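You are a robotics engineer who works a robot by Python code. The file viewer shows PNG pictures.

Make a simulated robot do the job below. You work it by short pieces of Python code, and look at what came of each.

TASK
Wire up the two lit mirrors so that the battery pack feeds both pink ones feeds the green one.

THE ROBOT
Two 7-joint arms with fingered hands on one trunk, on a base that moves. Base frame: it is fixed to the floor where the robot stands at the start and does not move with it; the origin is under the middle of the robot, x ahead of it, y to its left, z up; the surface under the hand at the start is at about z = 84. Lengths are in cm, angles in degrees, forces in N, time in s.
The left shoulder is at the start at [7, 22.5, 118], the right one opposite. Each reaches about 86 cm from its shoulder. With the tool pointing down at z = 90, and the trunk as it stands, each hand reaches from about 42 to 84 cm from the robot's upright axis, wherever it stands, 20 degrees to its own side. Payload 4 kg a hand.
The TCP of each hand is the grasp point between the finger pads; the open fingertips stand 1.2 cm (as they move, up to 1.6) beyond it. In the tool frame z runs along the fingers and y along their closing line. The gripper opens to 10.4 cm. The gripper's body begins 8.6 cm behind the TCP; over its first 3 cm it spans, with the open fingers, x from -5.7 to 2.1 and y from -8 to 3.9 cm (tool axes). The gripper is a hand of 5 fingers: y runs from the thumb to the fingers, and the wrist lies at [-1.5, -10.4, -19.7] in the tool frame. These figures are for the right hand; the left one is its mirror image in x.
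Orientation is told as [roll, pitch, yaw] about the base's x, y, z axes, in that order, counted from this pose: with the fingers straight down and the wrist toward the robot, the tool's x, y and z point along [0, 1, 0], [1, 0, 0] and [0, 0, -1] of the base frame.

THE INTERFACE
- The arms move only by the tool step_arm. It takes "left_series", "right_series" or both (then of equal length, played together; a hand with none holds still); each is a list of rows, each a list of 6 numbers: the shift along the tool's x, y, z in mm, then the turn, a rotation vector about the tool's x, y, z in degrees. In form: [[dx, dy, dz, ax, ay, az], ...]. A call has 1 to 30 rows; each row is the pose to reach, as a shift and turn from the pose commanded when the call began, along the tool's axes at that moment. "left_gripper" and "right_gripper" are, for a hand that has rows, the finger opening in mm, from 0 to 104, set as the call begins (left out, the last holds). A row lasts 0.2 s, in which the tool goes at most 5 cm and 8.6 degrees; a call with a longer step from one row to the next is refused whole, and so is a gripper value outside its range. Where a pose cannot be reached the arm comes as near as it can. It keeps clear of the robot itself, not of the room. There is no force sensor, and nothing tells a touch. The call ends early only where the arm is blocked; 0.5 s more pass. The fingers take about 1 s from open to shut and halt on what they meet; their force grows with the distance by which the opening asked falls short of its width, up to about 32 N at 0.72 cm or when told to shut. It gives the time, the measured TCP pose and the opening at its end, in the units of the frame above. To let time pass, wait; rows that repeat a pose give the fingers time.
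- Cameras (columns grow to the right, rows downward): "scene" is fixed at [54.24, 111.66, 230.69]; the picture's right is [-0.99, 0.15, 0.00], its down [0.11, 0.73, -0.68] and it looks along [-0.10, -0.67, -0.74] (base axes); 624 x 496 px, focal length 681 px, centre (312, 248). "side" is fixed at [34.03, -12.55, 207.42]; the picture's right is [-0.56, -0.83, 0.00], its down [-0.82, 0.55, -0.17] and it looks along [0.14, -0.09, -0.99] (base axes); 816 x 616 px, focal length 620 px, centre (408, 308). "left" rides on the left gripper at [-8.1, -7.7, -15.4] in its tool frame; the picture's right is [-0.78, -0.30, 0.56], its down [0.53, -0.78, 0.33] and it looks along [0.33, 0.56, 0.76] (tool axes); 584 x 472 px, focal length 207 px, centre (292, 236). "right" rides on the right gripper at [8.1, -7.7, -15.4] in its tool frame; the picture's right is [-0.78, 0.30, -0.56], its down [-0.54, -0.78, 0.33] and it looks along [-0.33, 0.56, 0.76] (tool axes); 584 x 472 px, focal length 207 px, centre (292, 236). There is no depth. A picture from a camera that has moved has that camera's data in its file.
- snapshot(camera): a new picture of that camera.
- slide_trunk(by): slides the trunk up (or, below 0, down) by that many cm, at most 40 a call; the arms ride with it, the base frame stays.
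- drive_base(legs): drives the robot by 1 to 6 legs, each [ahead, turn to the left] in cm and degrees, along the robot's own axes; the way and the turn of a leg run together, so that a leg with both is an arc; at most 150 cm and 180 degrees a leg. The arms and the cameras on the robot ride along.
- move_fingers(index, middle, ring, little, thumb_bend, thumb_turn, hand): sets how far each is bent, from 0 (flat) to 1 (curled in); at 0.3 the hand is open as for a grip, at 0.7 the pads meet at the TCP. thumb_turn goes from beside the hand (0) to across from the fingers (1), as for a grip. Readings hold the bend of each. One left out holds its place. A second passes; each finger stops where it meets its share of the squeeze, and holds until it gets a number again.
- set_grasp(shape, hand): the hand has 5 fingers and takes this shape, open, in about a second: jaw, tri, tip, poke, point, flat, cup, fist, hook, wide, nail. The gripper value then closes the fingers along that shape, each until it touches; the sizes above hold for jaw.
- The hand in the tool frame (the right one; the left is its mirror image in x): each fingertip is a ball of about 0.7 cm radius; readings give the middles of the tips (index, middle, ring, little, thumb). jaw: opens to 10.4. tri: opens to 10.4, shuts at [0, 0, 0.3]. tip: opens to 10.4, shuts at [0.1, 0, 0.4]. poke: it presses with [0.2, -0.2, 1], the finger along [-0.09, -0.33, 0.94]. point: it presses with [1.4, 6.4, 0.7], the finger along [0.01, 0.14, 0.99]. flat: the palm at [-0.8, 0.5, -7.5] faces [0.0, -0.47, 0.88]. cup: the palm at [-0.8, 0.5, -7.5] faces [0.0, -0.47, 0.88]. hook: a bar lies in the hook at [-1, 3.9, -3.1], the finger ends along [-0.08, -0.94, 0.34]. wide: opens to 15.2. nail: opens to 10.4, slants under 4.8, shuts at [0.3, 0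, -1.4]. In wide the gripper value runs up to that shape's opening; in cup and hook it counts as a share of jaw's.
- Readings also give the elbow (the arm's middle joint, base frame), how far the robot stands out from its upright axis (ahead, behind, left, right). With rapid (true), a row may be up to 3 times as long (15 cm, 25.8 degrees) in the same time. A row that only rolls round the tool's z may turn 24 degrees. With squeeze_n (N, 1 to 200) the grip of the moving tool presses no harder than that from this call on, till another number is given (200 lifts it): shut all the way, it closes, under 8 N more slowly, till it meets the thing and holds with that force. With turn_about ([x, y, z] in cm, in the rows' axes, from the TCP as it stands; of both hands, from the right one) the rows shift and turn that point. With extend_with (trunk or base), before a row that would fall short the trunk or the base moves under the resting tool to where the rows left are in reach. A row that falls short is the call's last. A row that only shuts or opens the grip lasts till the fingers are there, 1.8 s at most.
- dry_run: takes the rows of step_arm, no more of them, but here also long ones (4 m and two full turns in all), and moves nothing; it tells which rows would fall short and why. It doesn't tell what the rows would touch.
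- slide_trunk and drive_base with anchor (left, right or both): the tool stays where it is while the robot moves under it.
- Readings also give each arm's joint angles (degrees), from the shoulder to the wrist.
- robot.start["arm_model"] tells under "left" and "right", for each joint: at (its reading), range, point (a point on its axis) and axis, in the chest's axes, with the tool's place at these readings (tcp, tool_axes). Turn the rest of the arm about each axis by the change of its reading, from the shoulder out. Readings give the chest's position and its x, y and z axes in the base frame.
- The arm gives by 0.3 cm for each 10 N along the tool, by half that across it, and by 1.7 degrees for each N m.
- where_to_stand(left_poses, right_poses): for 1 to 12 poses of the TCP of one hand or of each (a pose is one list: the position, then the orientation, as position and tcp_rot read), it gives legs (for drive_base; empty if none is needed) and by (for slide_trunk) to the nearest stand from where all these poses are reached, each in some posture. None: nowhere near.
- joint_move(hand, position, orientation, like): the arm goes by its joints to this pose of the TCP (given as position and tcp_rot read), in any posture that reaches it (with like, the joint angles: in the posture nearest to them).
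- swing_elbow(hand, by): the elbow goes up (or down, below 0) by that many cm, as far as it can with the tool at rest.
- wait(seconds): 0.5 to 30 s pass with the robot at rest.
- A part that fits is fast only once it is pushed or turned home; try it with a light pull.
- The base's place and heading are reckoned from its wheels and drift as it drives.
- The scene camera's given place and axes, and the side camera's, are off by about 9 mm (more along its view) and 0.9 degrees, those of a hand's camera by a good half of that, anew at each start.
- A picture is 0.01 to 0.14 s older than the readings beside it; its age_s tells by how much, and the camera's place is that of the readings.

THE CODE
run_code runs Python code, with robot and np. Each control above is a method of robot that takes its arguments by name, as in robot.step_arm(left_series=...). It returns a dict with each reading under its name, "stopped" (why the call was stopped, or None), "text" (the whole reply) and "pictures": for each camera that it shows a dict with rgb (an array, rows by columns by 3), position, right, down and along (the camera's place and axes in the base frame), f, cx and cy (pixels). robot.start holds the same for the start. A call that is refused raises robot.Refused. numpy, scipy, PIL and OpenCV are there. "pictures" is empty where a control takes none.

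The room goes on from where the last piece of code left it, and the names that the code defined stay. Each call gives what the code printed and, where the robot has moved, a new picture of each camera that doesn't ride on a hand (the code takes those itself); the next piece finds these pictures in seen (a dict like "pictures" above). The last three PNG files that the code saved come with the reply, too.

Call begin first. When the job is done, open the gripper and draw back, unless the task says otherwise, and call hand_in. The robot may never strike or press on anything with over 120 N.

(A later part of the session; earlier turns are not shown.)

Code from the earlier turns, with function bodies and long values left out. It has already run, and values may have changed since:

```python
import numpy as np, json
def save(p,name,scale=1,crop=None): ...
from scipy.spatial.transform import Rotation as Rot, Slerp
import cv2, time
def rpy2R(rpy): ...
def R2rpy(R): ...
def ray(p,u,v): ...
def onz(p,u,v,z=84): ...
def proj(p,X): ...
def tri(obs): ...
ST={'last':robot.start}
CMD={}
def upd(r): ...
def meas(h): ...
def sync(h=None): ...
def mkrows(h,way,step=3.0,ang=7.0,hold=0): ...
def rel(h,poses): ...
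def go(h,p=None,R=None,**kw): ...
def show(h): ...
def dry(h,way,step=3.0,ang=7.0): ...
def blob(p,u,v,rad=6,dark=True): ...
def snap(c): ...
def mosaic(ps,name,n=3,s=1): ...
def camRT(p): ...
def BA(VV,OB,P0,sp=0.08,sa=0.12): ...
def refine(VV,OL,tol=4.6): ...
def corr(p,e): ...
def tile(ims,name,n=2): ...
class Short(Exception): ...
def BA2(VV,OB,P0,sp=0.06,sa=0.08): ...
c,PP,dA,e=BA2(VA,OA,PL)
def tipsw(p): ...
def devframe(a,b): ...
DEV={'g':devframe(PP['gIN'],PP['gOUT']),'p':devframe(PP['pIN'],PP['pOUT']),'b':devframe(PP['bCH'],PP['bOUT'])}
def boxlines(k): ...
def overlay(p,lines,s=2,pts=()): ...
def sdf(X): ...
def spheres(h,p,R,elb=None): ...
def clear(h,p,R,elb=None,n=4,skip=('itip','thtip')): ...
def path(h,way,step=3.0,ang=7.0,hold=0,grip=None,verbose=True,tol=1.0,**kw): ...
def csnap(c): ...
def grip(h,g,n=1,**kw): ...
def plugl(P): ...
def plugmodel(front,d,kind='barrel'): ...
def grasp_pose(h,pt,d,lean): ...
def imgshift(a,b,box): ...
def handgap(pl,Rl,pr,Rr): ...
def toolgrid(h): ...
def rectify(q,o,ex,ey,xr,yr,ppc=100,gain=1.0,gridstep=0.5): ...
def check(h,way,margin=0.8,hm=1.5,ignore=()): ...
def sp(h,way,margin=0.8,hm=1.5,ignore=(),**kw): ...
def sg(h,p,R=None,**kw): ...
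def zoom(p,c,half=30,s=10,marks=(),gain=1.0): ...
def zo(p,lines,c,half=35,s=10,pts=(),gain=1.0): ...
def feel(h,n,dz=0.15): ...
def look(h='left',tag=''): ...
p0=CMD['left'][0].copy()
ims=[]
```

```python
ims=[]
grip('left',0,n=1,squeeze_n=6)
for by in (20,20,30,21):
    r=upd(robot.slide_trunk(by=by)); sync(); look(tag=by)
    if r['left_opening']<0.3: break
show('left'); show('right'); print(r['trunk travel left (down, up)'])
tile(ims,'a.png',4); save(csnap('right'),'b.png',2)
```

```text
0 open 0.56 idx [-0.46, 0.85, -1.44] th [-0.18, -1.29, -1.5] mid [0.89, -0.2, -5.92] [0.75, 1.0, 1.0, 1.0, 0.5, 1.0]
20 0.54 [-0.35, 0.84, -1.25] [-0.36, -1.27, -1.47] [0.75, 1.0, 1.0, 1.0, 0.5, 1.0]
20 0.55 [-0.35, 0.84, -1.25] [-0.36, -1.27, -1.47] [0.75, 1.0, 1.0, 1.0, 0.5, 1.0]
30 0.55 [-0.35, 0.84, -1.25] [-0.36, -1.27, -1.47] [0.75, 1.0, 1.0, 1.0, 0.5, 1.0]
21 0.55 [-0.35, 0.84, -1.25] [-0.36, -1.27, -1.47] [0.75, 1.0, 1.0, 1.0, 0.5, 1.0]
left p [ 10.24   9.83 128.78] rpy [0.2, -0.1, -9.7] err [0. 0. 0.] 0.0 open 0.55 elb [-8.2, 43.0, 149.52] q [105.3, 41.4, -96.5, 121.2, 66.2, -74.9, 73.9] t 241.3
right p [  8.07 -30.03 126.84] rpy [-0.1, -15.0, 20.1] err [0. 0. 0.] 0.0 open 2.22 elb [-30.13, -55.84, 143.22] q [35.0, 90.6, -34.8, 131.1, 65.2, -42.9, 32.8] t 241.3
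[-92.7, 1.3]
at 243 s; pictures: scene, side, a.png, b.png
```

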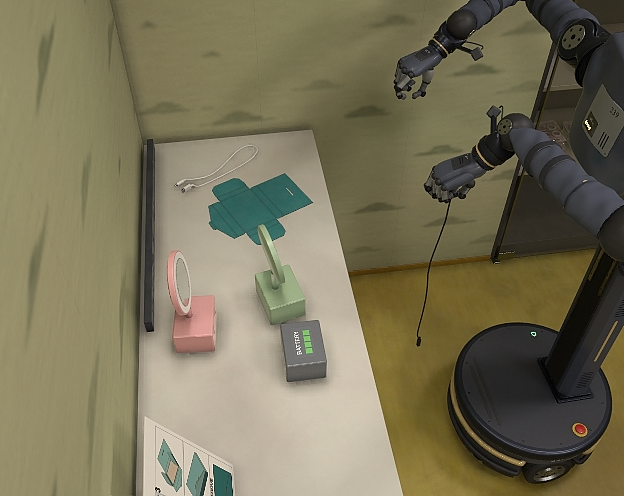

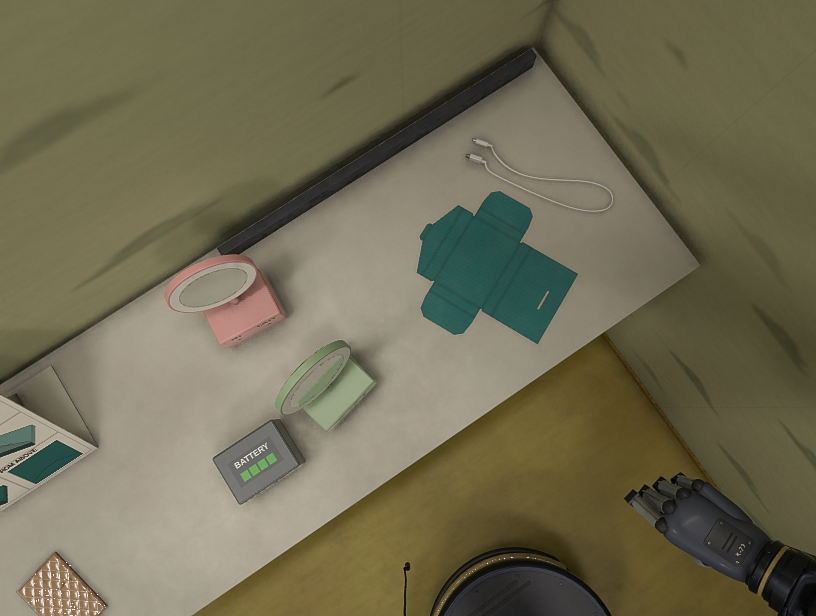

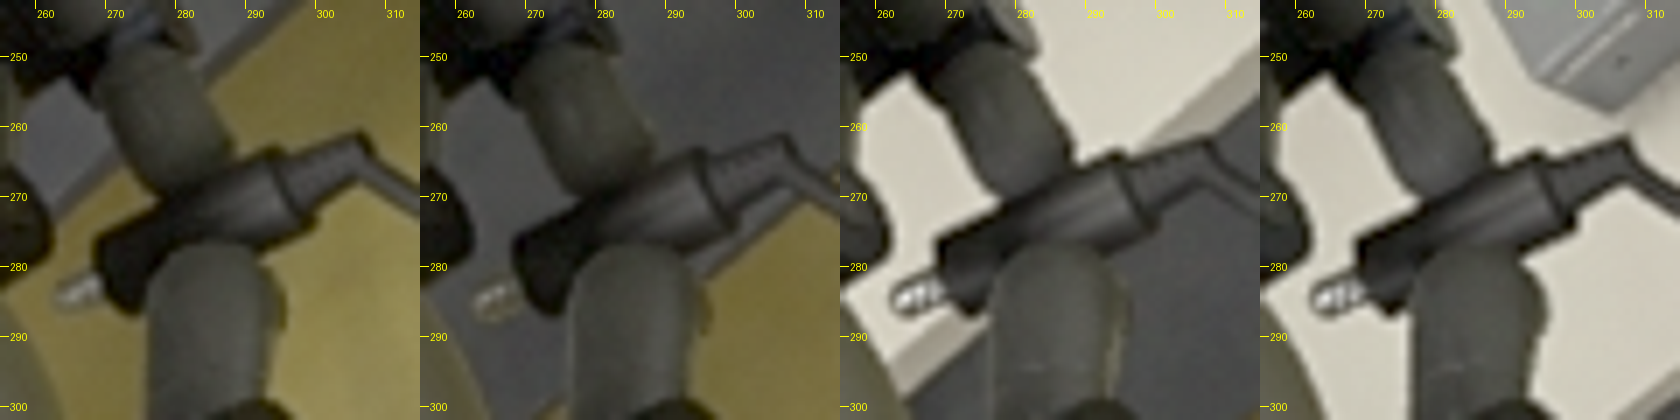

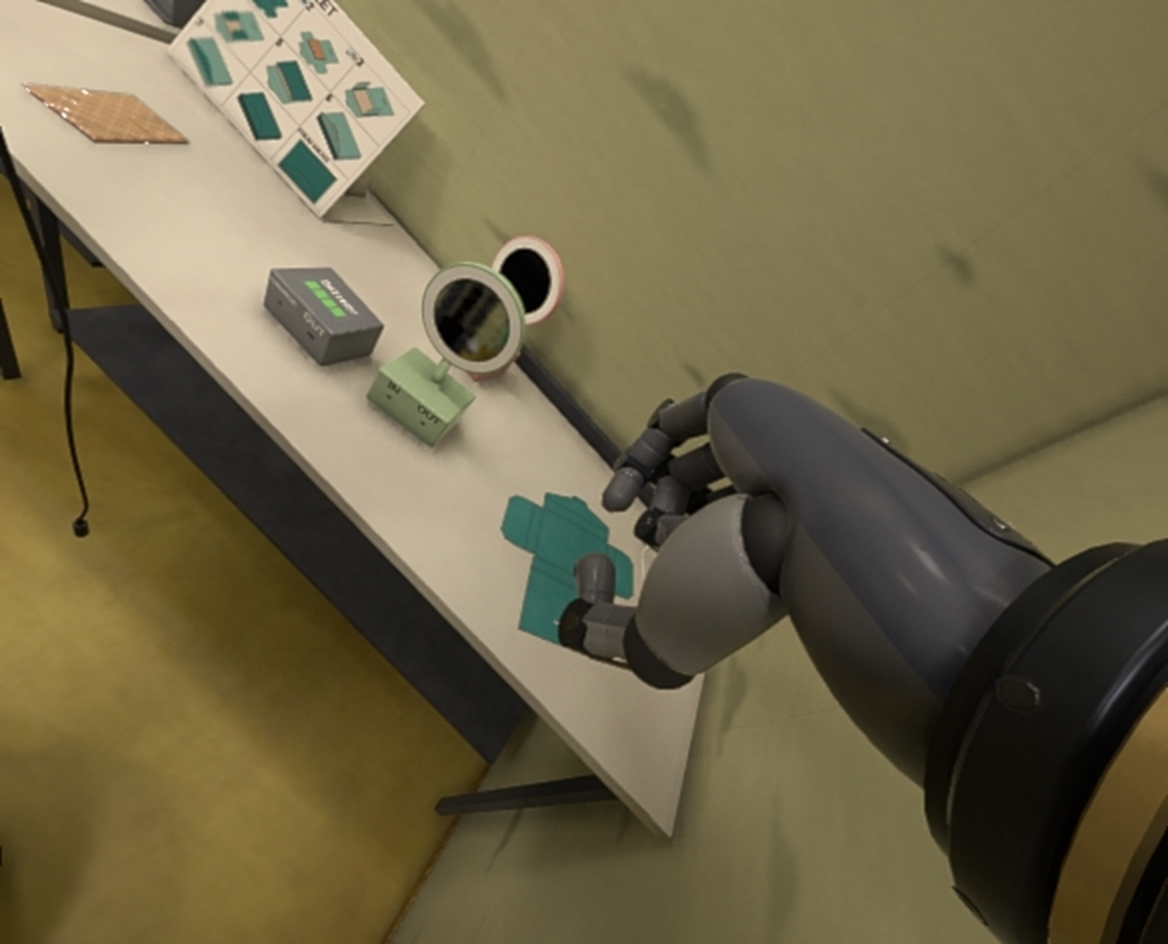

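```python
print(tri([(seen['scene'],418,343),(seen['side'],407,567),(csnap('right'),40,264)]))
AM=robot.start['arm_model']
def rodr(a,t):
    K=np.array([[0,-a[2],a[1]],[a[2],0,-a[0]],[-a[1],a[0],0]]); return np.eye(3)+np.sin(t)*K+(1-np.cos(t))*K@K
AMn={h:dict(at=np.array(AM[h]['at']),pt=np.array(AM[h]['point']),ax=np.array([np.array(a)/np.linalg.norm(a) for a in AM[h]['axis']]),tcp=np.array(AM[h]['tcp']),R=np.array(AM[h]['tool_axes']).T,rng=np.array(AM[h]['range'])) for h in ('left','right')}
def fk(h,q):
    m=AMn[h]; R=np.eye(3); t=np.zeros(3); P=[];A=[]
    for i in range(7):
        P.append(R@m['pt'][i]+t); A.append(R@m['ax'][i])
        Ri=rodr(m['ax'][i],np.radians(q[i]-m['at'][i])); t=t+R@(m['pt'][i]-Ri@m['pt'][i]); R=R@Ri
    return R@m['tcp']+t,R@m['R'],np.array(P),np.array(A)
def chest(b):
    return np.array([b[0],b[1],b[3]]),rodr([0,0,1],np.radians(b[2]))
def ik(h,b,p,R,q0,it=60,center=0.15):
    c,Rc=chest(b); p=Rc.T@(np.array(p)-c); R=Rc.T@R; q=np.array(q0,float); rg=AMn[h]['rng']; mid=rg.mean(1); half=(rg[:,1]-rg[:,0])/2
    for k in range(it):
        x,Rx,P,A=fk(h,q); e=np.r_[p-x,20*Rot.from_matrix(R@Rx.T).as_rotvec()]
        J=np.r_[np.cross(A,x-P).T,20*A.T]; Ji=J.T@np.linalg.inv(J@J.T+1.0*np.eye(6))
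        dq=np.degrees(Ji@e)
        if k<it-8:
            u=(q-mid)/half; dq+=(np.eye(7)-Ji@J)@(-center*60*u**5)
        s=np.abs(dq).max()
        if s>15: dq*=15/s
        q=np.clip(q+dq,rg[:,0],rg[:,1])
    x,Rx,P,A=fk(h,q); err=np.linalg.norm(np.r_[p-x,20*Rot.from_matrix(R@Rx.T).as_rotvec()])
    return q,err,np.min(half-np.abs(q-mid)),c+Rc@P[3]
r=ST['last']; b=[*r['chest position'][:2],r['robot x, y, heading'][2],r['chest position'][2]]
c,Rc=chest(b); x,Rx,P,A=fk('left',r['left_joint angles']); print(c+Rc@x,c+Rc@P[3],r['left_position'],r['left_elbow'])
PC={'right':np.array([0.33,-0.15,-1.25]),'left':np.array([-0.33,-0.15,-1.25])}   # plug axis point in the pinch
def ins_pose(h,pt,yawn,roll):
    # index side leads along the direction yawn; roll>0 lays the hand over toward its wrist side, <0 toward the finger side
    R=rpy2R([0,-roll,yawn-90]) if h=='right' else rpy2R([0,-roll,yawn+90])
    return np.array(pt)-R@PC[h],R
def port_pose(h,k,roll,back=1.6):
    o,Rd=DEV[k[0]]; n=Rd[:,0]; return ins_pose(h,PP[k]-back*n,np.degrees(np.arctan2(n[1],n[0])),roll)
for h,k,rolls in (('right','pOUT',(-75,-68,-60,35,45)),('left','pIN',(-75,-68,-60)),('left','gIN',(-75,-68,-60)),('right','gIN',(10,20)),('right','pIN',(10,20)),('right','bOUT',(0,)),('left','bOUT',(0,))):
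    for ro in rolls:
        p,R=port_pose(h,k,ro); print(h,k,ro,'wrist',spheres(h,p,R)[0][2],clear(h,p,R,n=4,skip=('itip','thtip','mt')))
```

```text
(array([ 7.81,  5.82, 69.72]), [array([ 0.7, -0.3]), array([-1.6,  1.8]), array([3.1, 0.9])])
[ 10.22   9.87 128.78] [ -8.18  43.03 149.55] [10.24, 9.83, 128.78] [-8.2, 43.0, 149.52]
right pOUT -75 wrist [ 57.91 -13.79 102.85] [(-0.1, 'table', 'i2'), (0.5, 'pbox', 'i2'), (3.0, 'gbox', 'palmL'), (3.5, 'gdisc', 'wrist')]
right pOUT -68 wrist [ 58.11 -11.9  104.59] [(0.2, 'table', 'i2'), (0.5, 'pbox', 'i2'), (2.7, 'gdisc', 'wrist'), (3.0, 'gbox', 'palmL')]
right pOUT -60 wrist [ 58.37  -9.5  106.27] [(0.6, 'pbox', 'i2'), (0.6, 'table', 'i2'), (1.6, 'pdisc', 'cam'), (2.3, 'gdisc', 'wrist')]
right pOUT 35 wrist [61.52 20.17 97.41] [(-0.4, 'pbox', 'th1'), (2.1, 'table', 'th2'), (4.6, 'pdisc', 'cam'), (5.0, 'pstem', 'palmI')]
right pOUT 45 wrist [61.66 21.48 93.97] [(-0.4, 'pbox', 'th1'), (1.4, 'table', 'th2'), (5.1, 'pstem', 'palmI'), (5.4, 'pdisc', 'palmI')]
left pIN -75 wrist [ 61.8   22.74 102.81] [(-0.2, 'table', 'i2'), (0.5, 'pbox', 'i2'), (5.7, 'pdisc', 'cam'), (7.1, 'pstem', 'th2')]
left pIN -68 wrist [ 61.59  20.85 104.55] [(0.2, 'table', 'i2'), (0.5, 'pbox', 'i2'), (3.8, 'pdisc', 'cam'), (6.9, 'pstem', 'th2')]
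left pIN -60 wrist [ 61.34  18.45 106.23] [(0.6, 'pbox', 'i2'), (0.6, 'table', 'i2'), (1.6, 'pdisc', 'cam'), (6.7, 'pstem', 'th2')]
left gIN -75 wrist [ 33.39  13.42 102.81] [(-0.2, 'table', 'i2'), (0.5, 'gbox', 'i2'), (0.8, 'bbox', 'palm1'), (5.7, 'gdisc', 'cam')]
left gIN -68 wrist [ 33.79  11.57 104.55] [(0.2, 'table', 'i2'), (0.5, 'gbox', 'i2'), (1.1, 'bbox', 'palm2'), (3.8, 'gdisc', 'cam')]
left gIN -60 wrist [ 34.31   9.21 106.23] [(0.6, 'gbox', 'i2'), (0.6, 'table', 'i2'), (1.6, 'gdisc', 'cam'), (1.8, 'bbox', 'palm2')]
right gIN 10 wrist [ 33.79  11.6  104.52] [(0.5, 'gbox', 'i2'), (3.7, 'gdisc', 'cam'), (4.0, 'table', 'th2'), (4.5, 'bbox', 'palm1')]
right gIN 20 wrist [ 33.22  14.18 101.96] [(0.5, 'gbox', 'i2'), (2.7, 'bbox', 'palm1'), (3.2, 'table', 'th2'), (5.4, 'gdisc', 'palmI')]
right pIN 10 wrist [ 61.6   20.88 104.52] [(0.5, 'pbox', 'i2'), (3.7, 'pdisc', 'cam'), (4.0, 'table', 'th2'), (5.6, 'pstem', 'palmI')]
right pIN 20 wrist [ 61.88  23.51 101.96] [(0.5, 'pbox', 'i2'), (3.2, 'table', 'th2'), (5.4, 'pdisc', 'palmI'), (6.0, 'pstem', 'i1')]
right bOUT 0 wrist [ 33.73  23.11 106.58] [(0.6, 'bbox', 'th2'), (4.7, 'table', 'i2'), (6.9, 'gbox', 'i2'), (11.5, 'gdisc', 'palmI')]
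left bOUT 0 wrist [ 33.47   2.61 106.58] [(-1.5, 'gdisc', 'cam'), (0.5, 'bbox', 'i2'), (4.7, 'table', 'i2'), (5.3, 'gstem', 'cam')]
at 243 s; pictures: none, as the robot has not moved
```

```python
def best_ik(h,b,p,R,seeds=None):
    seeds=seeds or [[90,30,-95,100,60,-90,100],[70,20,-90,90,20,-80,150],[90,30,-95,100,-120,60,-20]]
    o=[]
    for s in seeds:
        q,e,m,el=ik(h,b,p,R,s,it=40)
        if e<0.3: o.append((m,q,el))
    return o
t0=time.time()
def scan(h,poses,stands):
    for b in stands:
        out=[]
        for p,R in poses:
            o=best_ik(h,b,p,R,[[90,30,-95,100,60,-90,100]])
            out.append('--' if not o else '%d %s e%s c%s'%(o[0][0],np.round(o[0][1]).astype(int).tolist(),np.round(o[0][2]).astype(int).tolist(),[x for x in clear(h,p,R,o[0][2],n=12) if x[2]=='fore'][:1]))
        print(b,' | '.join(out))
print('right crossed: gIN, bOUT')
scan('right',[port_pose('right','gIN',12),port_pose('right','bOUT',0)],[(-15,40,-30,125),(-15,50,-30,125),(-10,55,-45,125),(-20,45,-15,125),(-20,35,0,125),(-20,50,0,125)])
print('right crossed: pIN')
scan('right',[port_pose('right','pIN',12)],[(5,45,-30,125),(8,55,-30,125),(8,55,-15,125),(5,45,0,125)])
print('left crossed pOUT')
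scan('left',[port_pose('left','pOUT',15)],[(5,-40,30,125),(5,-45,15,125),(5,-35,15,125),(5,-45,0,125)])
print('right sup pOUT')
scan('right',[port_pose('right','pOUT',-61)],[(0,0,0,125),(0,-10,0,125),(0,-10,-20,125),(0,-20,0,125),(0,-10,0,115)])
print('left sup gIN')
scan('left',[port_pose('left','gIN',-61)],[(-20,0,0,125),(-20,-10,0,125),(-20,-10,20,125),(-25,-20,0,125)])
print(time.time()-t0)
```

```text
right crossed: gIN, bOUT
(-15, 40, -30, 125) 25 [68, 5, -92, 58, 26, -90, 110] e[6, 1, 113] c[] | 14 [72, -5, -98, 61, 48, -100, 130] e[9, 6, 114] c[(80.3, 'wall2', 'fore')]
(-15, 50, -30, 125) 33 [68, 11, -89, 50, 25, -79, 101] e[4, 8, 113] c[] | 19 [72, 5, -95, 61, 45, -95, 122] e[7, 11, 115] c[(84.9, 'wall2', 'fore')]
(-10, 55, -45, 125) 17 [68, -6, -88, 33, 23, -67, 91] e[4, 16, 113] c[] | 17 [70, -5, -93, 54, 39, -91, 112] e[4, 16, 114] c[]
(-20, 45, -15, 125) 28 [68, 24, -90, 60, 29, -86, 109] e[6, 3, 114] c[] | 17 [73, 16, -96, 66, 51, -98, 130] e[9, 7, 115] c[(81.1, 'wall2', 'fore')]
(-20, 35, 0, 125) 15 [68, 40, -94, 81, 35, -99, 127] e[12, -7, 115] c[(67.5, 'wall2', 'fore')] | 11 [75, 27, -100, 81, 59, -104, 149] e[16, 0, 117] c[(73.9, 'wall2', 'fore')]
(-20, 50, 0, 125) 30 [64, 53, -88, 74, 31, -84, 113] e[7, 3, 116] c[] | 17 [71, 45, -93, 83, 51, -97, 134] e[10, 6, 117] c[(79.9, 'wall2', 'fore')]
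right crossed: pIN
(5, 45, -30, 125) --
(8, 55, -30, 125) 16 [69, -7, -90, 25, 30, -86, 109] e[32, 22, 114] c[]
(8, 55, -15, 125) 18 [70, 25, -94, 59, 38, -97, 123] e[34, 12, 115] c[(6.9, 'gdisc', 'fore')]
(5, 45, 0, 125) 10 [72, 36, -98, 73, 48, -105, 138] e[38, 5, 116] c[(2.1, 'gdisc', 'fore')]
left crossed pOUT
(5, -40, 30, 125) 15 [68, -7, -90, 35, 24, -87, 109] e[29, -7, 113] c[(-2.6, 'gdisc', 'fore')]
(5, -45, 15, 125) 22 [68, 24, -92, 62, 29, -93, 116] e[31, -3, 114] c[(-3.8, 'gdisc', 'fore')]
(5, -35, 15, 125) 14 [70, 15, -96, 64, 34, -101, 124] e[34, 3, 114] c[(-5.2, 'gdisc', 'fore')]
(5, -45, 0, 125) 18 [66, 49, -91, 80, 32, -96, 124] e[33, 1, 115] c[(-4.8, 'gdisc', 'fore')]
right sup pOUT
(0, 0, 0, 125) 35 [60, 17, -70, 65, 76, -68, 137] e[35, -30, 109] c[(0.7, 'gdisc', 'fore')]
(0, -10, 0, 125) 24 [61, 1, -71, 52, 72, -67, 140] e[36, -31, 110] c[(1.1, 'gdisc', 'fore')]
(0, -10, -20, 125) --
(0, -20, 0, 125) 1 [66, -22, -72, 20, 76, -61, 131] e[35, -29, 114] c[(0.6, 'gdisc', 'fore')]
(0, -10, 0, 115) 24 [70, 5, -72, 62, 78, -74, 148] e[38, -33, 104] c[(1.6, 'gdisc', 'fore')]
left sup gIN
(-20, 0, 0, 125) 22 [52, 20, -64, 77, 65, -71, 149] e[13, 32, 106] c[]
(-20, -10, 0, 125) 29 [55, 34, -69, 82, 76, -66, 142] e[11, 29, 109] c[]
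(-20, -10, 20, 125) 25 [62, 3, -75, 55, 78, -69, 128] e[7, 23, 110] c[]
(-25, -20, 0, 125) 48 [60, 37, -70, 65, 89, -67, 122] e[6, 21, 112] c[]
0.26431775093078613
at 243 s; pictures: none, as the robot has not moved
```

```python
ims=[]
sg('right',[6,-38,126],[0,-15,10])
sg('left',[8,8,153],[0,-15,-20],step=1.2,ang=4); look()
r=upd(robot.drive_base(legs=[[0,-15],[14,0]])); sync(); look(); show('left'); show('right'); print(r['robot x, y, heading'])
r=upd(robot.drive_base(legs=[[0,-13]])); sync(); look(); show('left'); show('right'); print(r['robot x, y, heading'])
tile(ims,'a.png',4); save(csnap('right'),'b.png',2)
```

```text
right p [  6.01 -38.29 125.9 ] rpy [0.0, -15.1, 9.8] err [ 0.01 -0.29 -0.1 ] 0.2 open 2.22 elb [-35.92, -54.97, 150.4] q [38.1, 107.1, -48.4, 130.0, 62.0, -27.9, 41.2] t 244.2
left p [  7.87   8.13 153.13] rpy [-0.1, -14.8, -20.1] err [-0.13  0.13  0.13] 0.3 open 0.55 elb [-12.44, 43.05, 158.56] q [124.7, 41.7, -78.8, 113.0, 85.8, -79.8, 56.0] t 248.8
 0.55 [-0.35, 0.84, -1.25] [-0.36, -1.27, -1.47] [0.75, 1.0, 1.0, 1.0, 0.5, 1.0]
 0.55 [-0.35, 0.84, -1.25] [-0.36, -1.27, -1.47] [0.75, 1.0, 1.0, 1.0, 0.5, 1.0]
left p [ 22.13  -7.26 153.07] rpy [-0.4, -14.8, -34.6] err [0. 0. 0.] 0.0 open 0.55 elb [10.8, 31.59, 158.17] q [124.5, 41.9, -78.7, 113.1, 85.5, -79.6, 56.2] t 251.9
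right p [  8.56 -51.77 126.01] rpy [-0.1, -14.8, -4.6] err [0. 0. 0.] 0.0 open 2.22 elb [-36.59, -57.22, 150.71] q [38.1, 107.1, -48.6, 130.0, 61.7, -27.9, 41.3] t 251.9
[-26.36, -3.58, -13.8]
 0.56 [-0.31, 0.95, -1.41] [-0.36, -1.27, -1.47] [0.75, 1.0, 1.0, 1.0, 0.5, 1.0]
left p [ 19.89 -17.87 153.17] rpy [-0.2, -14.9, -47.5] err [0. 0. 0.] 0.0 open 0.56 elb [17.67, 22.67, 158.18] q [124.5, 41.8, -78.6, 113.2, 85.5, -79.6, 56.2] t 254.5
right p [ -3.18 -58.26 126.02] rpy [-0.1, -14.9, -17.3] err [0. 0. 0.] 0.0 open 2.22 elb [-48.03, -53.69, 150.56] q [38.1, 107.1, -48.6, 130.1, 61.6, -27.9, 41.5] t 254.5
[-26.72, -3.75, -26.3]
at 256 s; pictures: scene, side, a.png, b.png
```

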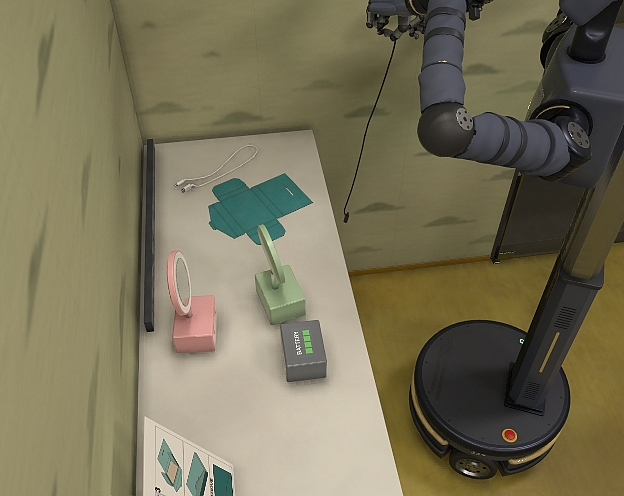

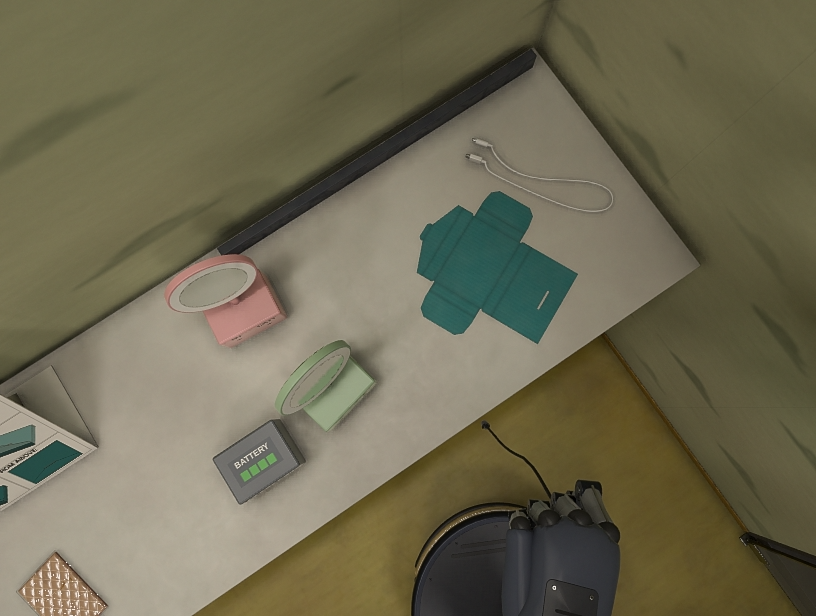

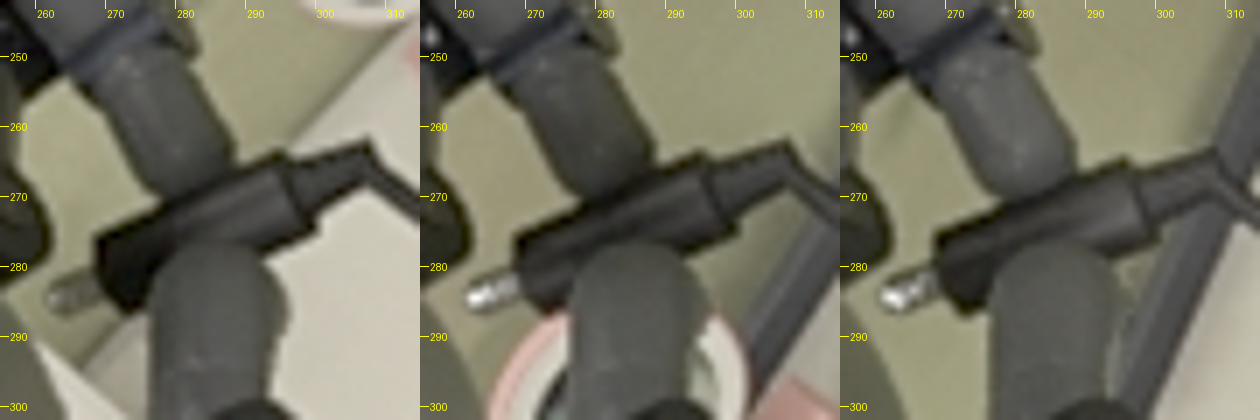

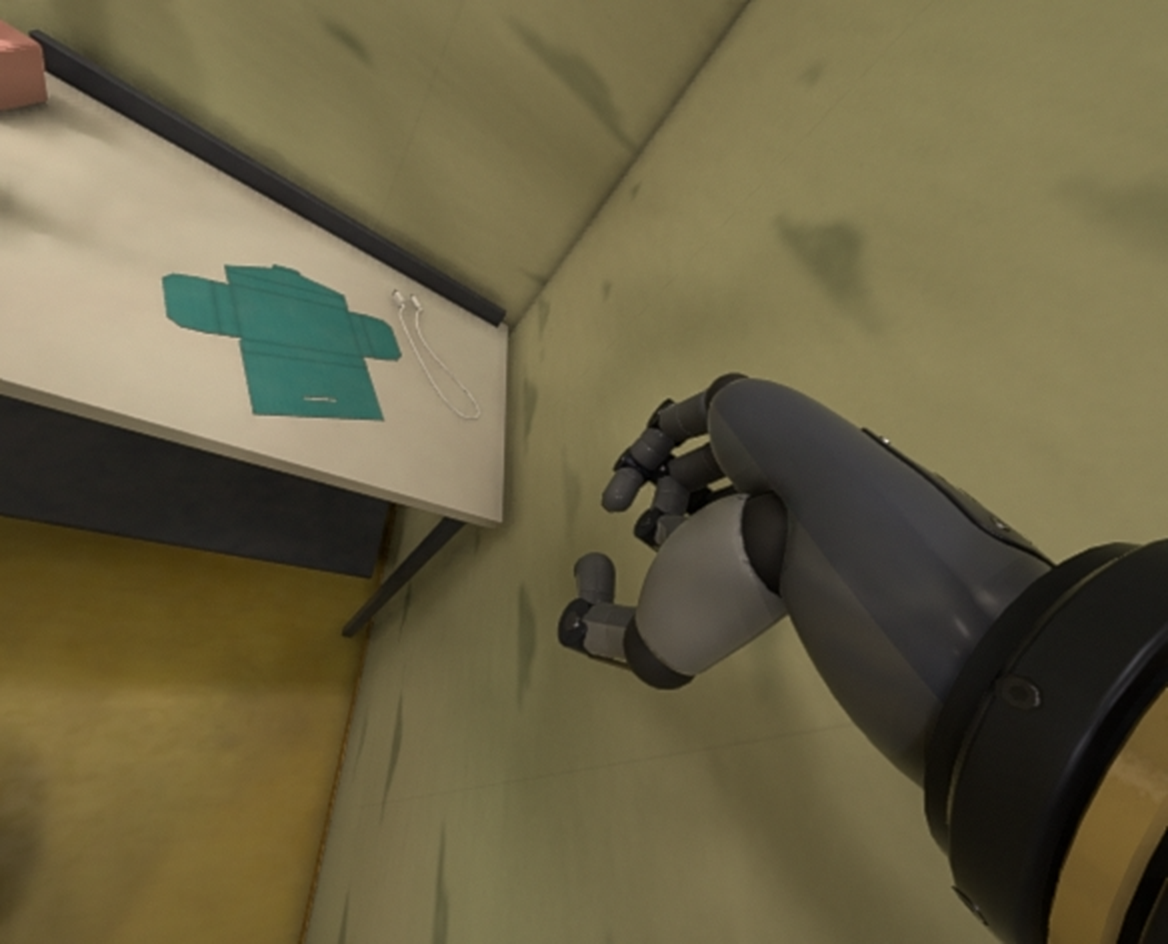

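```python
ims=[]
sg('right',[-1,-52,126],[0,-15,0])
r=upd(robot.drive_base(legs=[[21,0]])); sync(); look(); print(r['robot x, y, heading'])
sp('left',[([50,-22,153],[0,-10,-40]),([61,-12,152],[0,-5,-35])],step=1.2,ang=4,hold=5); look()
tile(ims,'a.png',4); qr=csnap('right'); save(qr,'b.png',2)
```

```text
right p [ -0.82 -51.99 125.99] rpy [-0.1, -15.2, 0.1] err [ 0.18  0.01 -0.01] 0.2 open 2.22 elb [-46.63, -55.02, 149.29] q [32.6, 103.1, -41.3, 131.4, 80.1, -25.2, 16.0] t 261.4
 0.55 [-0.4, 0.96, -1.29] [-0.28, -1.2, -1.58] [0.75, 1.0, 1.0, 1.0, 0.5, 1.0]
[-8.46, -12.7, -26.2]
left p [ 61.46 -12.32 151.68] rpy [0.1, -5.0, -35.1] err [ 0.46 -0.32 -0.32] 0.1 open 0.5 elb [36.58, 17.01, 154.13] q [117.6, 49.9, -82.7, 76.6, 87.2, -81.9, 19.2] t 270.3
 0.5 [-0.33, 0.82, -1.26] [-0.29, -1.18, -1.35] [0.75, 0.98, 0.99, 1.0, 0.5, 1.0]
at 272 s; pictures: scene, side, a.png, b.png
```

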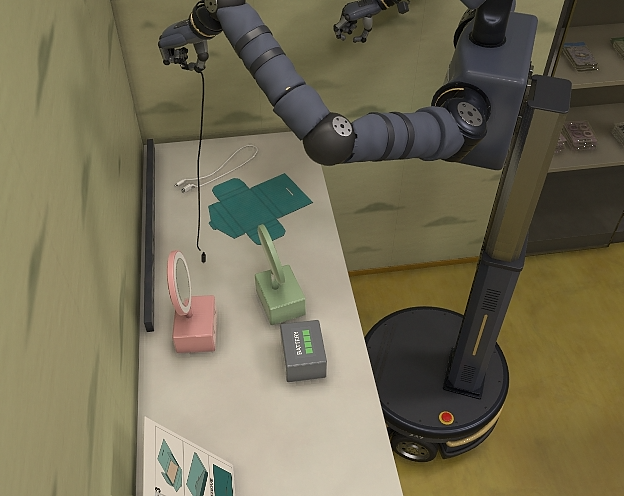

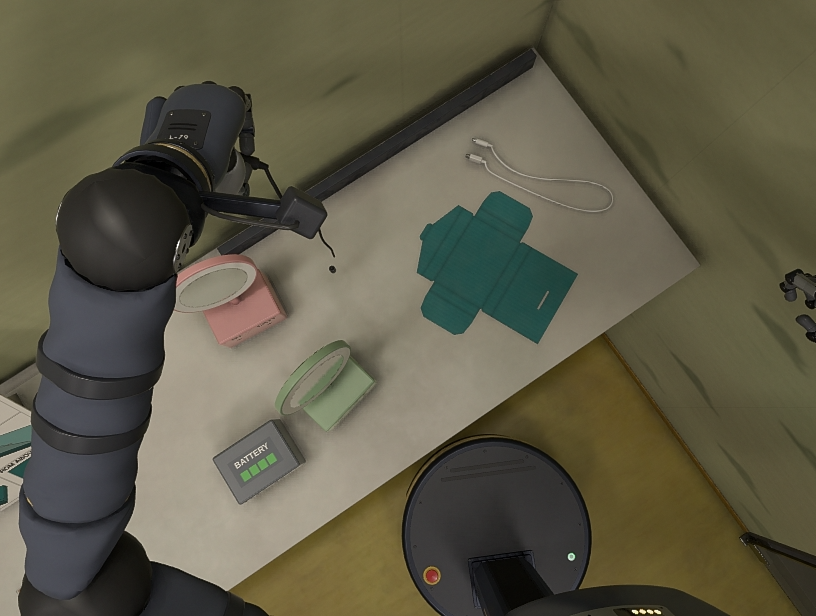

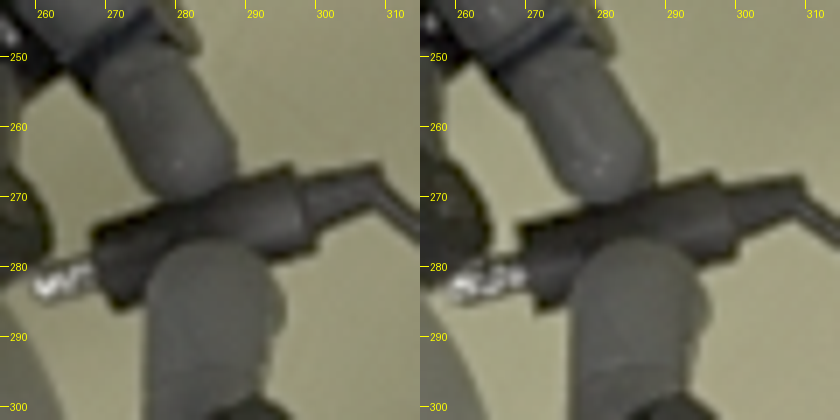

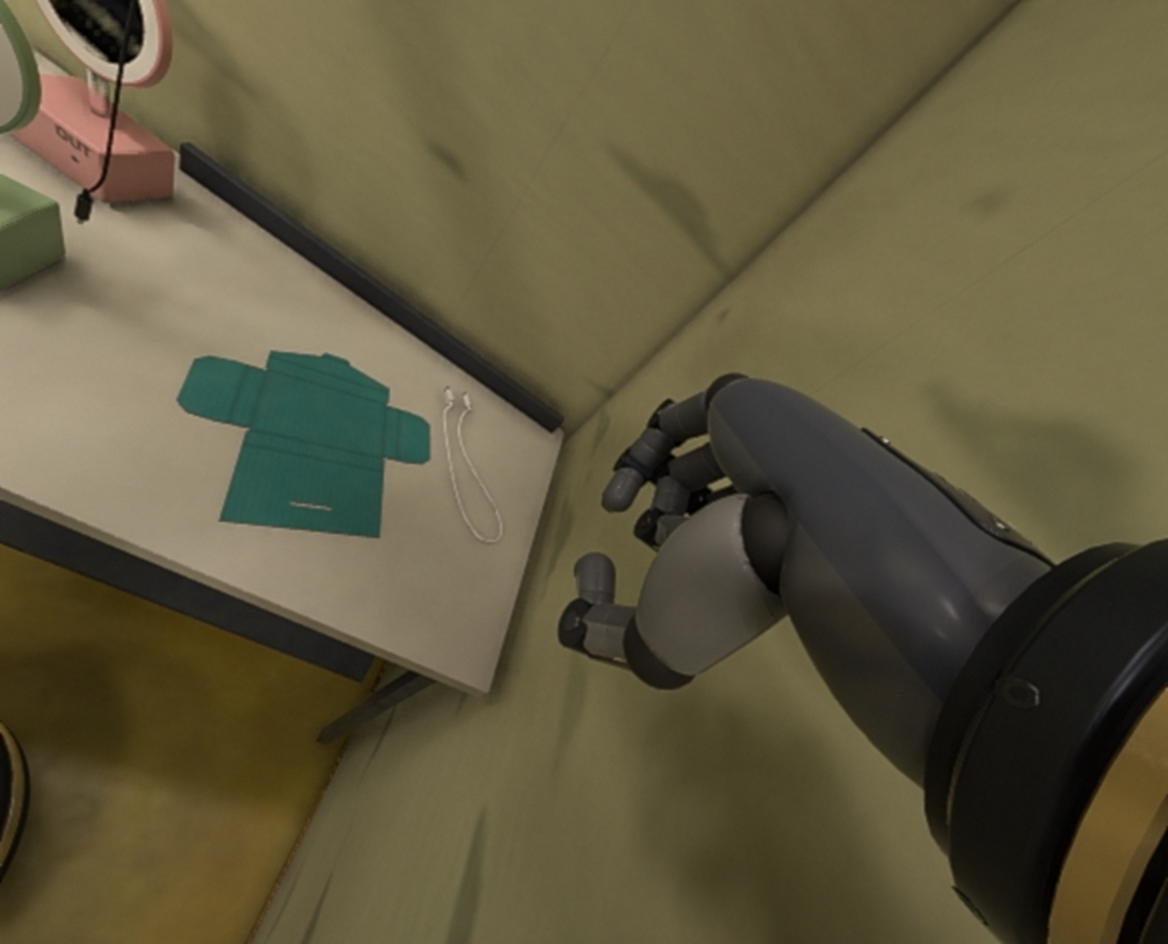

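```python
ims=[]
sp('left',[([66,-14,149],[0,-5,-35]),([66,-16,144],None),([66,-23,137],[0,0,-40]),([63,-30,129],[0,0,-45])],step=1.2,ang=4,hold=1); look()
tile(ims,'a.png',4); qr=csnap('right'); save(qr,'b.png',2)
```

```text
left p [ 63.32 -30.37 128.77] rpy [0.0, 0.3, -44.8] err [ 0.32 -0.37 -0.23] 0.4 open 0.5 elb [41.05, 4.81, 145.9] q [95.6, 29.8, -90.0, 65.7, 81.3, -59.7, 20.2] t 283.1
 0.5 [-0.43, 0.93, -1.25] [-0.2, -1.28, -1.57] [0.75, 1.0, 1.0, 1.0, 0.5, 1.0]
at 284 s; pictures: scene, side, a.png, b.png
```

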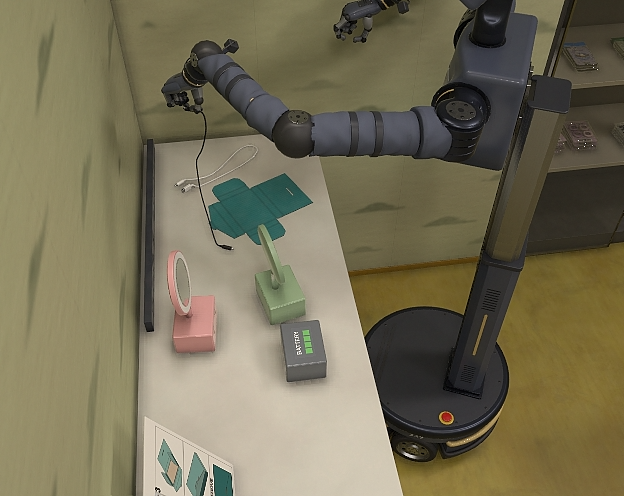

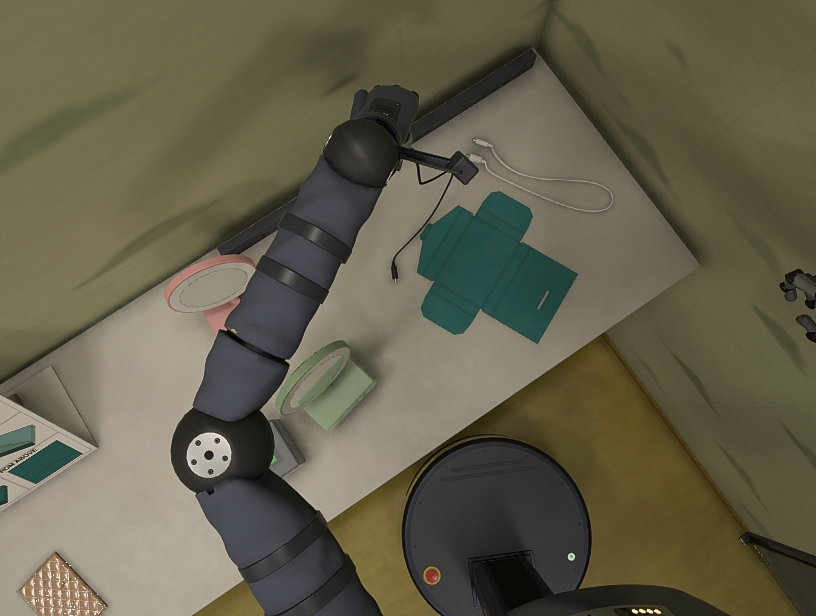

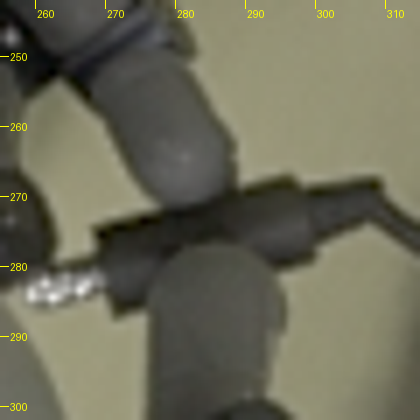

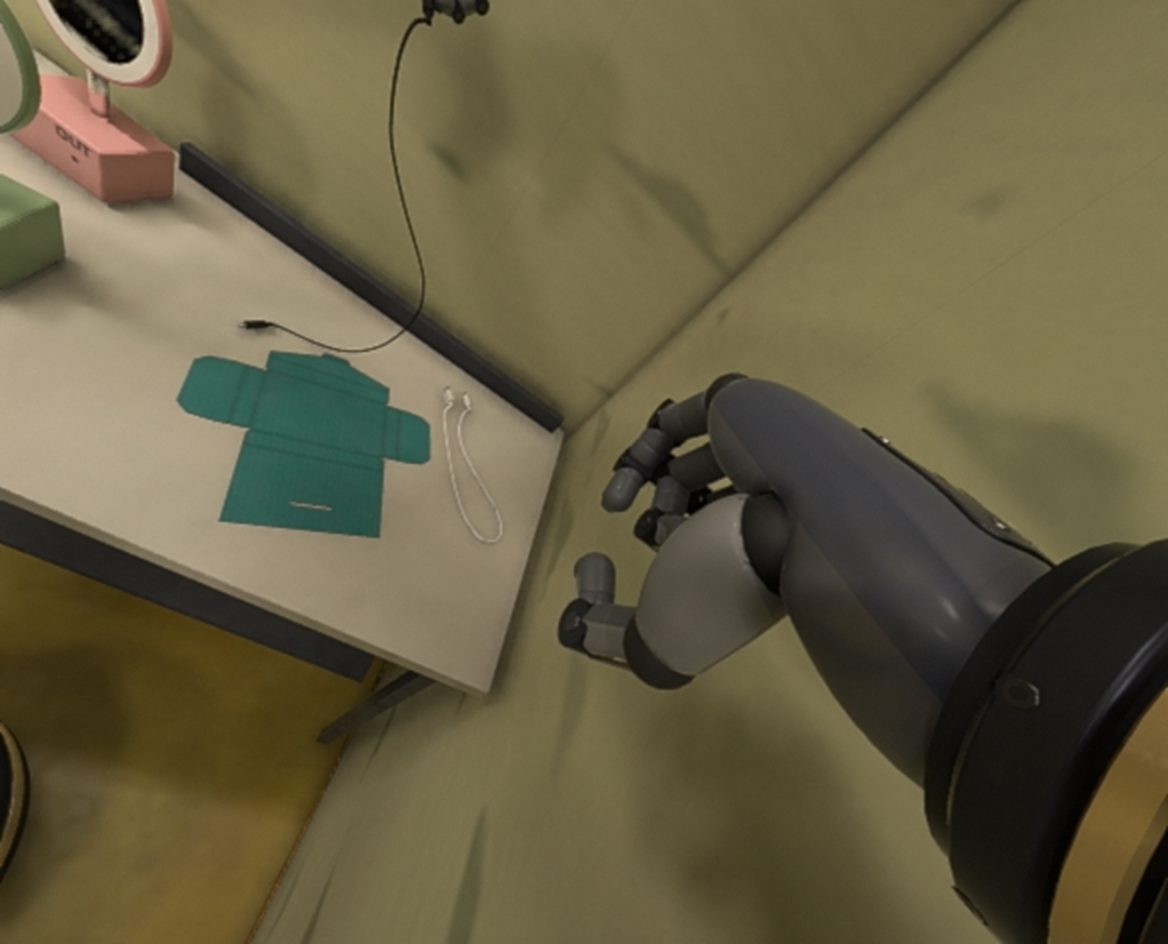

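```python
ims=[]
sp('left',[([56,-33,123],[0,0,-50]),([50,-32,119],[0,0,-50])],step=1.5,ang=4)
r=upd(robot.slide_trunk(by=-14)); sync(); show('left'); print(clear('left',*meas('left'),ST['last']['left_elbow']))
w=[([44,-26,98],[0,0,-50]),([38,-19,90],[0,0,-45]),([38,-18,86],[0,0,-45])]
print(check('left',w)); r=dry('left',w)
```

```text
left p [ 50.31 -32.22 118.75] rpy [-0.1, -0.2, -50.1] err [ 0.31 -0.22 -0.25] 0.2 open 0.51 elb [40.68, 7.54, 142.12] q [87.3, 35.0, -95.5, 94.9, 61.2, -54.5, 46.1] t 287.1
left p [ 50.28 -32.15 104.96] rpy [-0.1, -0.1, -50.1] err [0. 0. 0.] 0.0 open 0.51 elb [40.98, 7.63, 128.43] q [87.3, 35.0, -95.9, 94.8, 61.3, -54.2, 46.1] t 289.5
[(11.1, 'gdisc', 'fore'), (22.8, 'table', 'th2'), (23.7, 'gstem', 'fore'), (24.9, 'gbox', 'th2')]
((3.8, 'table', 'i2'), (np.float64(31.3), 'cam', 'i2'), np.True_)
every row is in reach
left fingertips at the last pose, as now bent (base frame): [[38.3, -18.8, 87.2], [38.4, -17.1, 91.7], [39.4, -15.8, 92.4], [40.1, -14.9, 92.9], [36.9, -17.2, 87.4]]
at 290 s; pictures: scene, side
```

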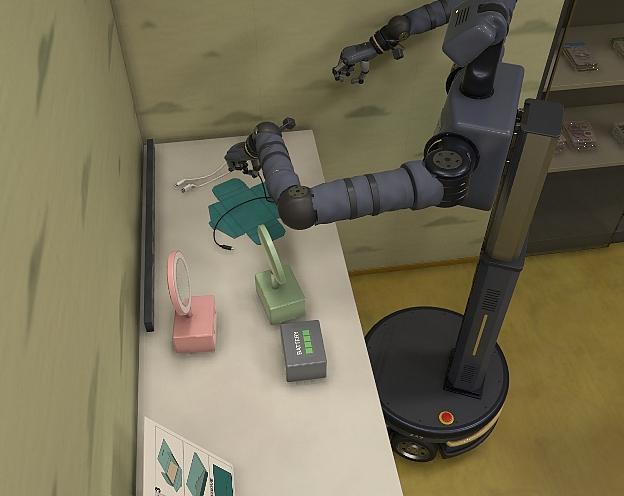

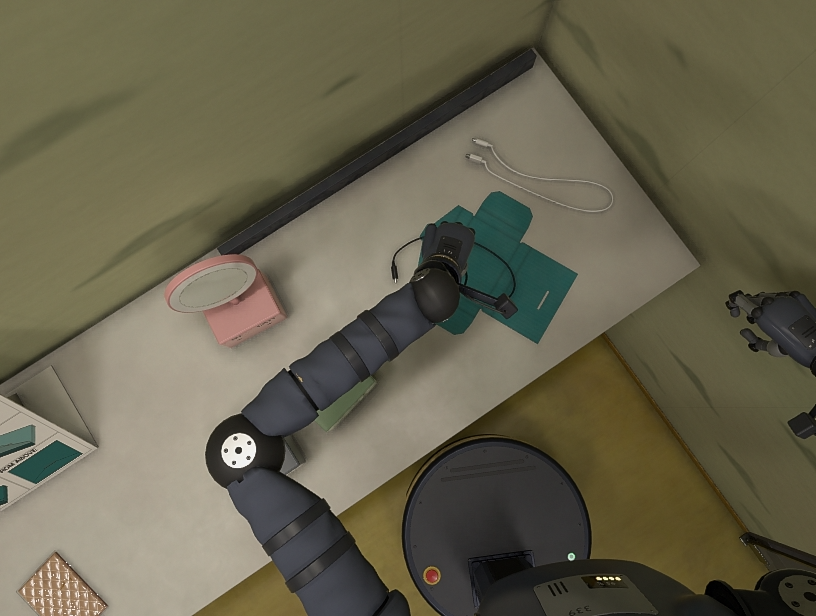

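```python
def fore(h): 
    X,r,nm=spheres(h,*meas(h),ST['last'][h+'_elbow']); d=sdf(X); i=[j for j,n in enumerate(nm) if n in('fore','wrist')]
    return sorted((round(float((v[i]-r[i]).min()),1),k) for k,v in d.items())[:2]
for p_,r_ in [([43,-27,100],[0,0,-50]),([38,-20,92],[0,0,-45]),([38,-18,86],[0,0,-45])]:
    sg('left',p_,r_,step=1.5); f=fore('left'); print(f)
    if f[0][0]<4: break
ims=[]; q=look(); save(q,'a.png',2)
```

```text
left p [ 42.9  -27.02  99.97] rpy [-0.1, 0.5, -50.1] err [-0.1  -0.02 -0.03] 0.5 open 0.51 elb [39.87, 12.31, 125.66] q [80.4, 43.2, -97.5, 113.2, 46.5, -57.6, 59.6] t 291.5
[(9.5, 'gdisc'), (20.2, 'gstem')]
left p [ 37.99 -19.96  91.83] rpy [-0.1, 0.0, -45.1] err [-0.01  0.04 -0.17] 0.1 open 0.51 elb [37.12, 17.4, 121.09] q [69.2, 51.6, -103.4, 123.8, 24.6, -58.5, 74.8] t 293.6
[(9.2, 'gdisc'), (15.6, 'gstem')]
left p [ 37.86 -17.9   85.79] rpy [-0.1, 0.1, -45.1] err [-0.14  0.1  -0.21] 0.2 open 0.53 elb [35.78, 18.29, 118.87] q [61.5, 52.0, -105.6, 117.7, 14.7, -52.0, 77.9] t 295.0
[(8.5, 'gdisc'), (12.1, 'gbox')]
 0.53 [-0.43, 0.92, -1.36] [-0.3, -1.34, -1.43] [0.75, 1.0, 1.0, 1.0, 0.5, 1.0]
at 295 s; pictures: scene, side, a.png
```

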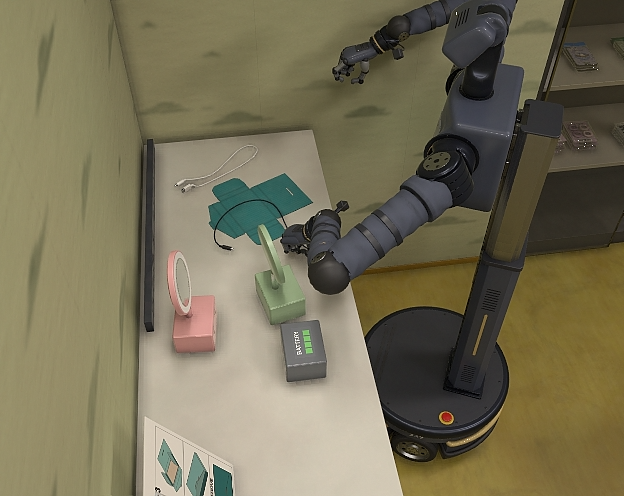

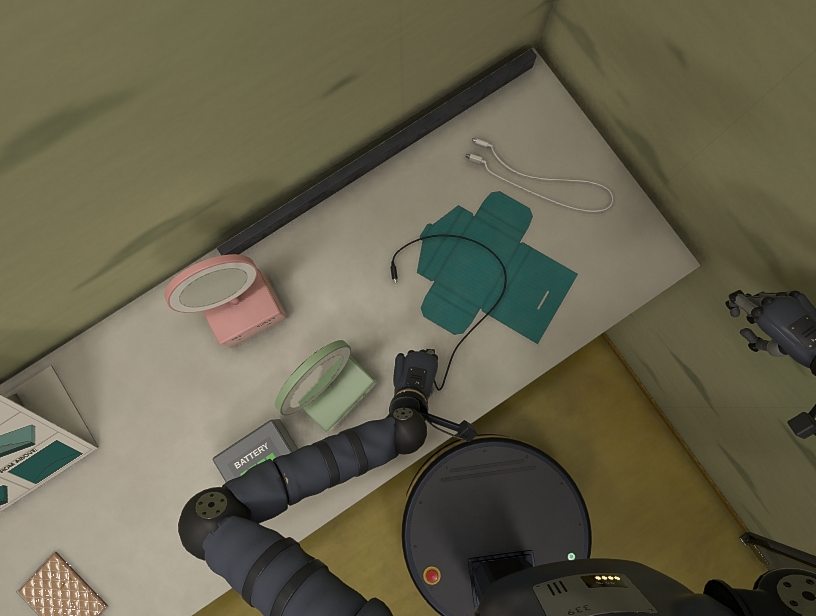

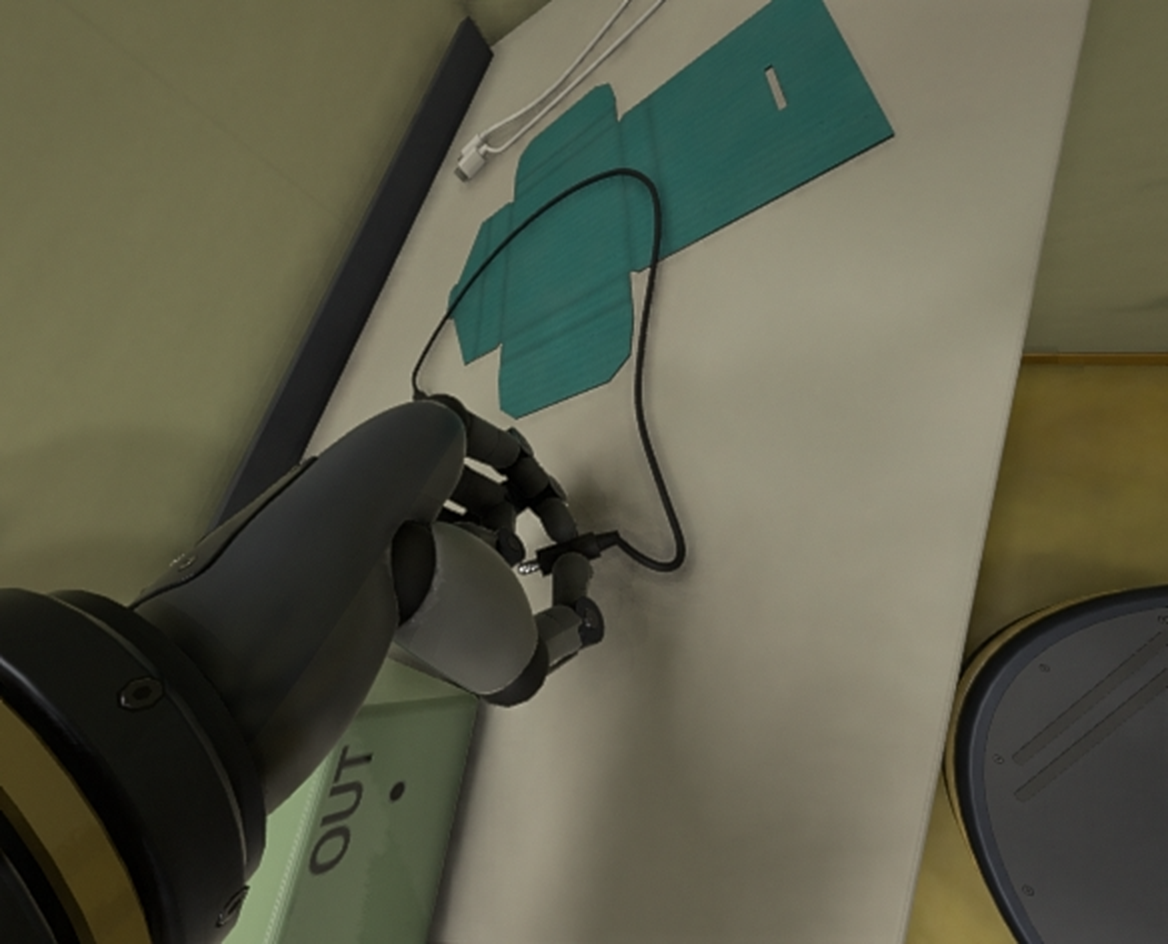

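```python
go('left',[38,-18,84.0],step=0.5,hold=1)
grip('left',16); grip('left',26)
go('left',[38,-18,90],step=1.2,hold=1); q=csnap('left'); save(q,'a.png',2)
sg('left',[33,-8,104],[0,-10,-40]); print(fore('left'))
```

```text
left p [ 37.92 -17.89  83.91] rpy [-0.1, 0.1, -45.1] err [-0.08  0.11 -0.09] 0.2 open 0.53 elb [35.81, 18.04, 117.74] q [59.0, 50.8, -105.3, 114.8, 12.3, -50.4, 78.7] t 296.1
16 open 1.6 idx [-0.33, 1.49, -1.37] th [-0.23, -1.65, -1.45] mid [0.91, -0.34, -4.82] [0.73, 0.94, 0.96, 0.99, 0.5, 1.0]
26 open 2.51 idx [-0.36, 1.97, -1.29] th [-0.26, -2.09, -1.52] mid [0.87, -0.23, -4.63] [0.71, 0.93, 0.95, 0.96, 0.5, 1.0]
left p [ 37.81 -17.79  89.86] rpy [-0.1, 0.1, -45.1] err [-0.19  0.21 -0.14] 0.2 open 2.51 elb [36.23, 19.33, 120.79] q [66.3, 54.4, -104.6, 123.2, 20.6, -55.2, 75.2] t 299.6
TEXT: ['left hand out of reach, approached as far as the arm can: row 4 (row 4: joint 4 at its end (1 is at the shoulder); short by 1.2 cm and 1.0 degrees)']
left p [ 35.01 -11.69  98.41] rpy [0.1, -5.8, -41.9] err [ 2.01 -3.69 -5.59] 4.6 open 2.51 elb [31.4, 27.48, 124.81] q [67.8, 72.5, -101.1, 144.0, 16.8, -60.5, 76.1] t 300.9
Traceback (most recent call last):
  File "code55", line 5, in <module>
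    sg('left',[33,-8,104],[0,-10,-40]); print(fore('left'))
    ~~^^^^^^^^^^^^^^^^^^^^^^^^^^^^^^^^
  File "code41", line 19, in sg
    def sg(h,p,R=None,**kw): return sp(h,[(p,R)],**kw)
                                    ~~^^^^^^^^^^^^^^^^
  File "code41", line 18, in sp
    return path(h,way,**kw)
  File "code22", line 16, in path
    show(h); sync(h); raise Short(h)
                      ^^^^^^^^^^^^^^
Short: left
at 301 s; pictures: scene, side, a.png
```

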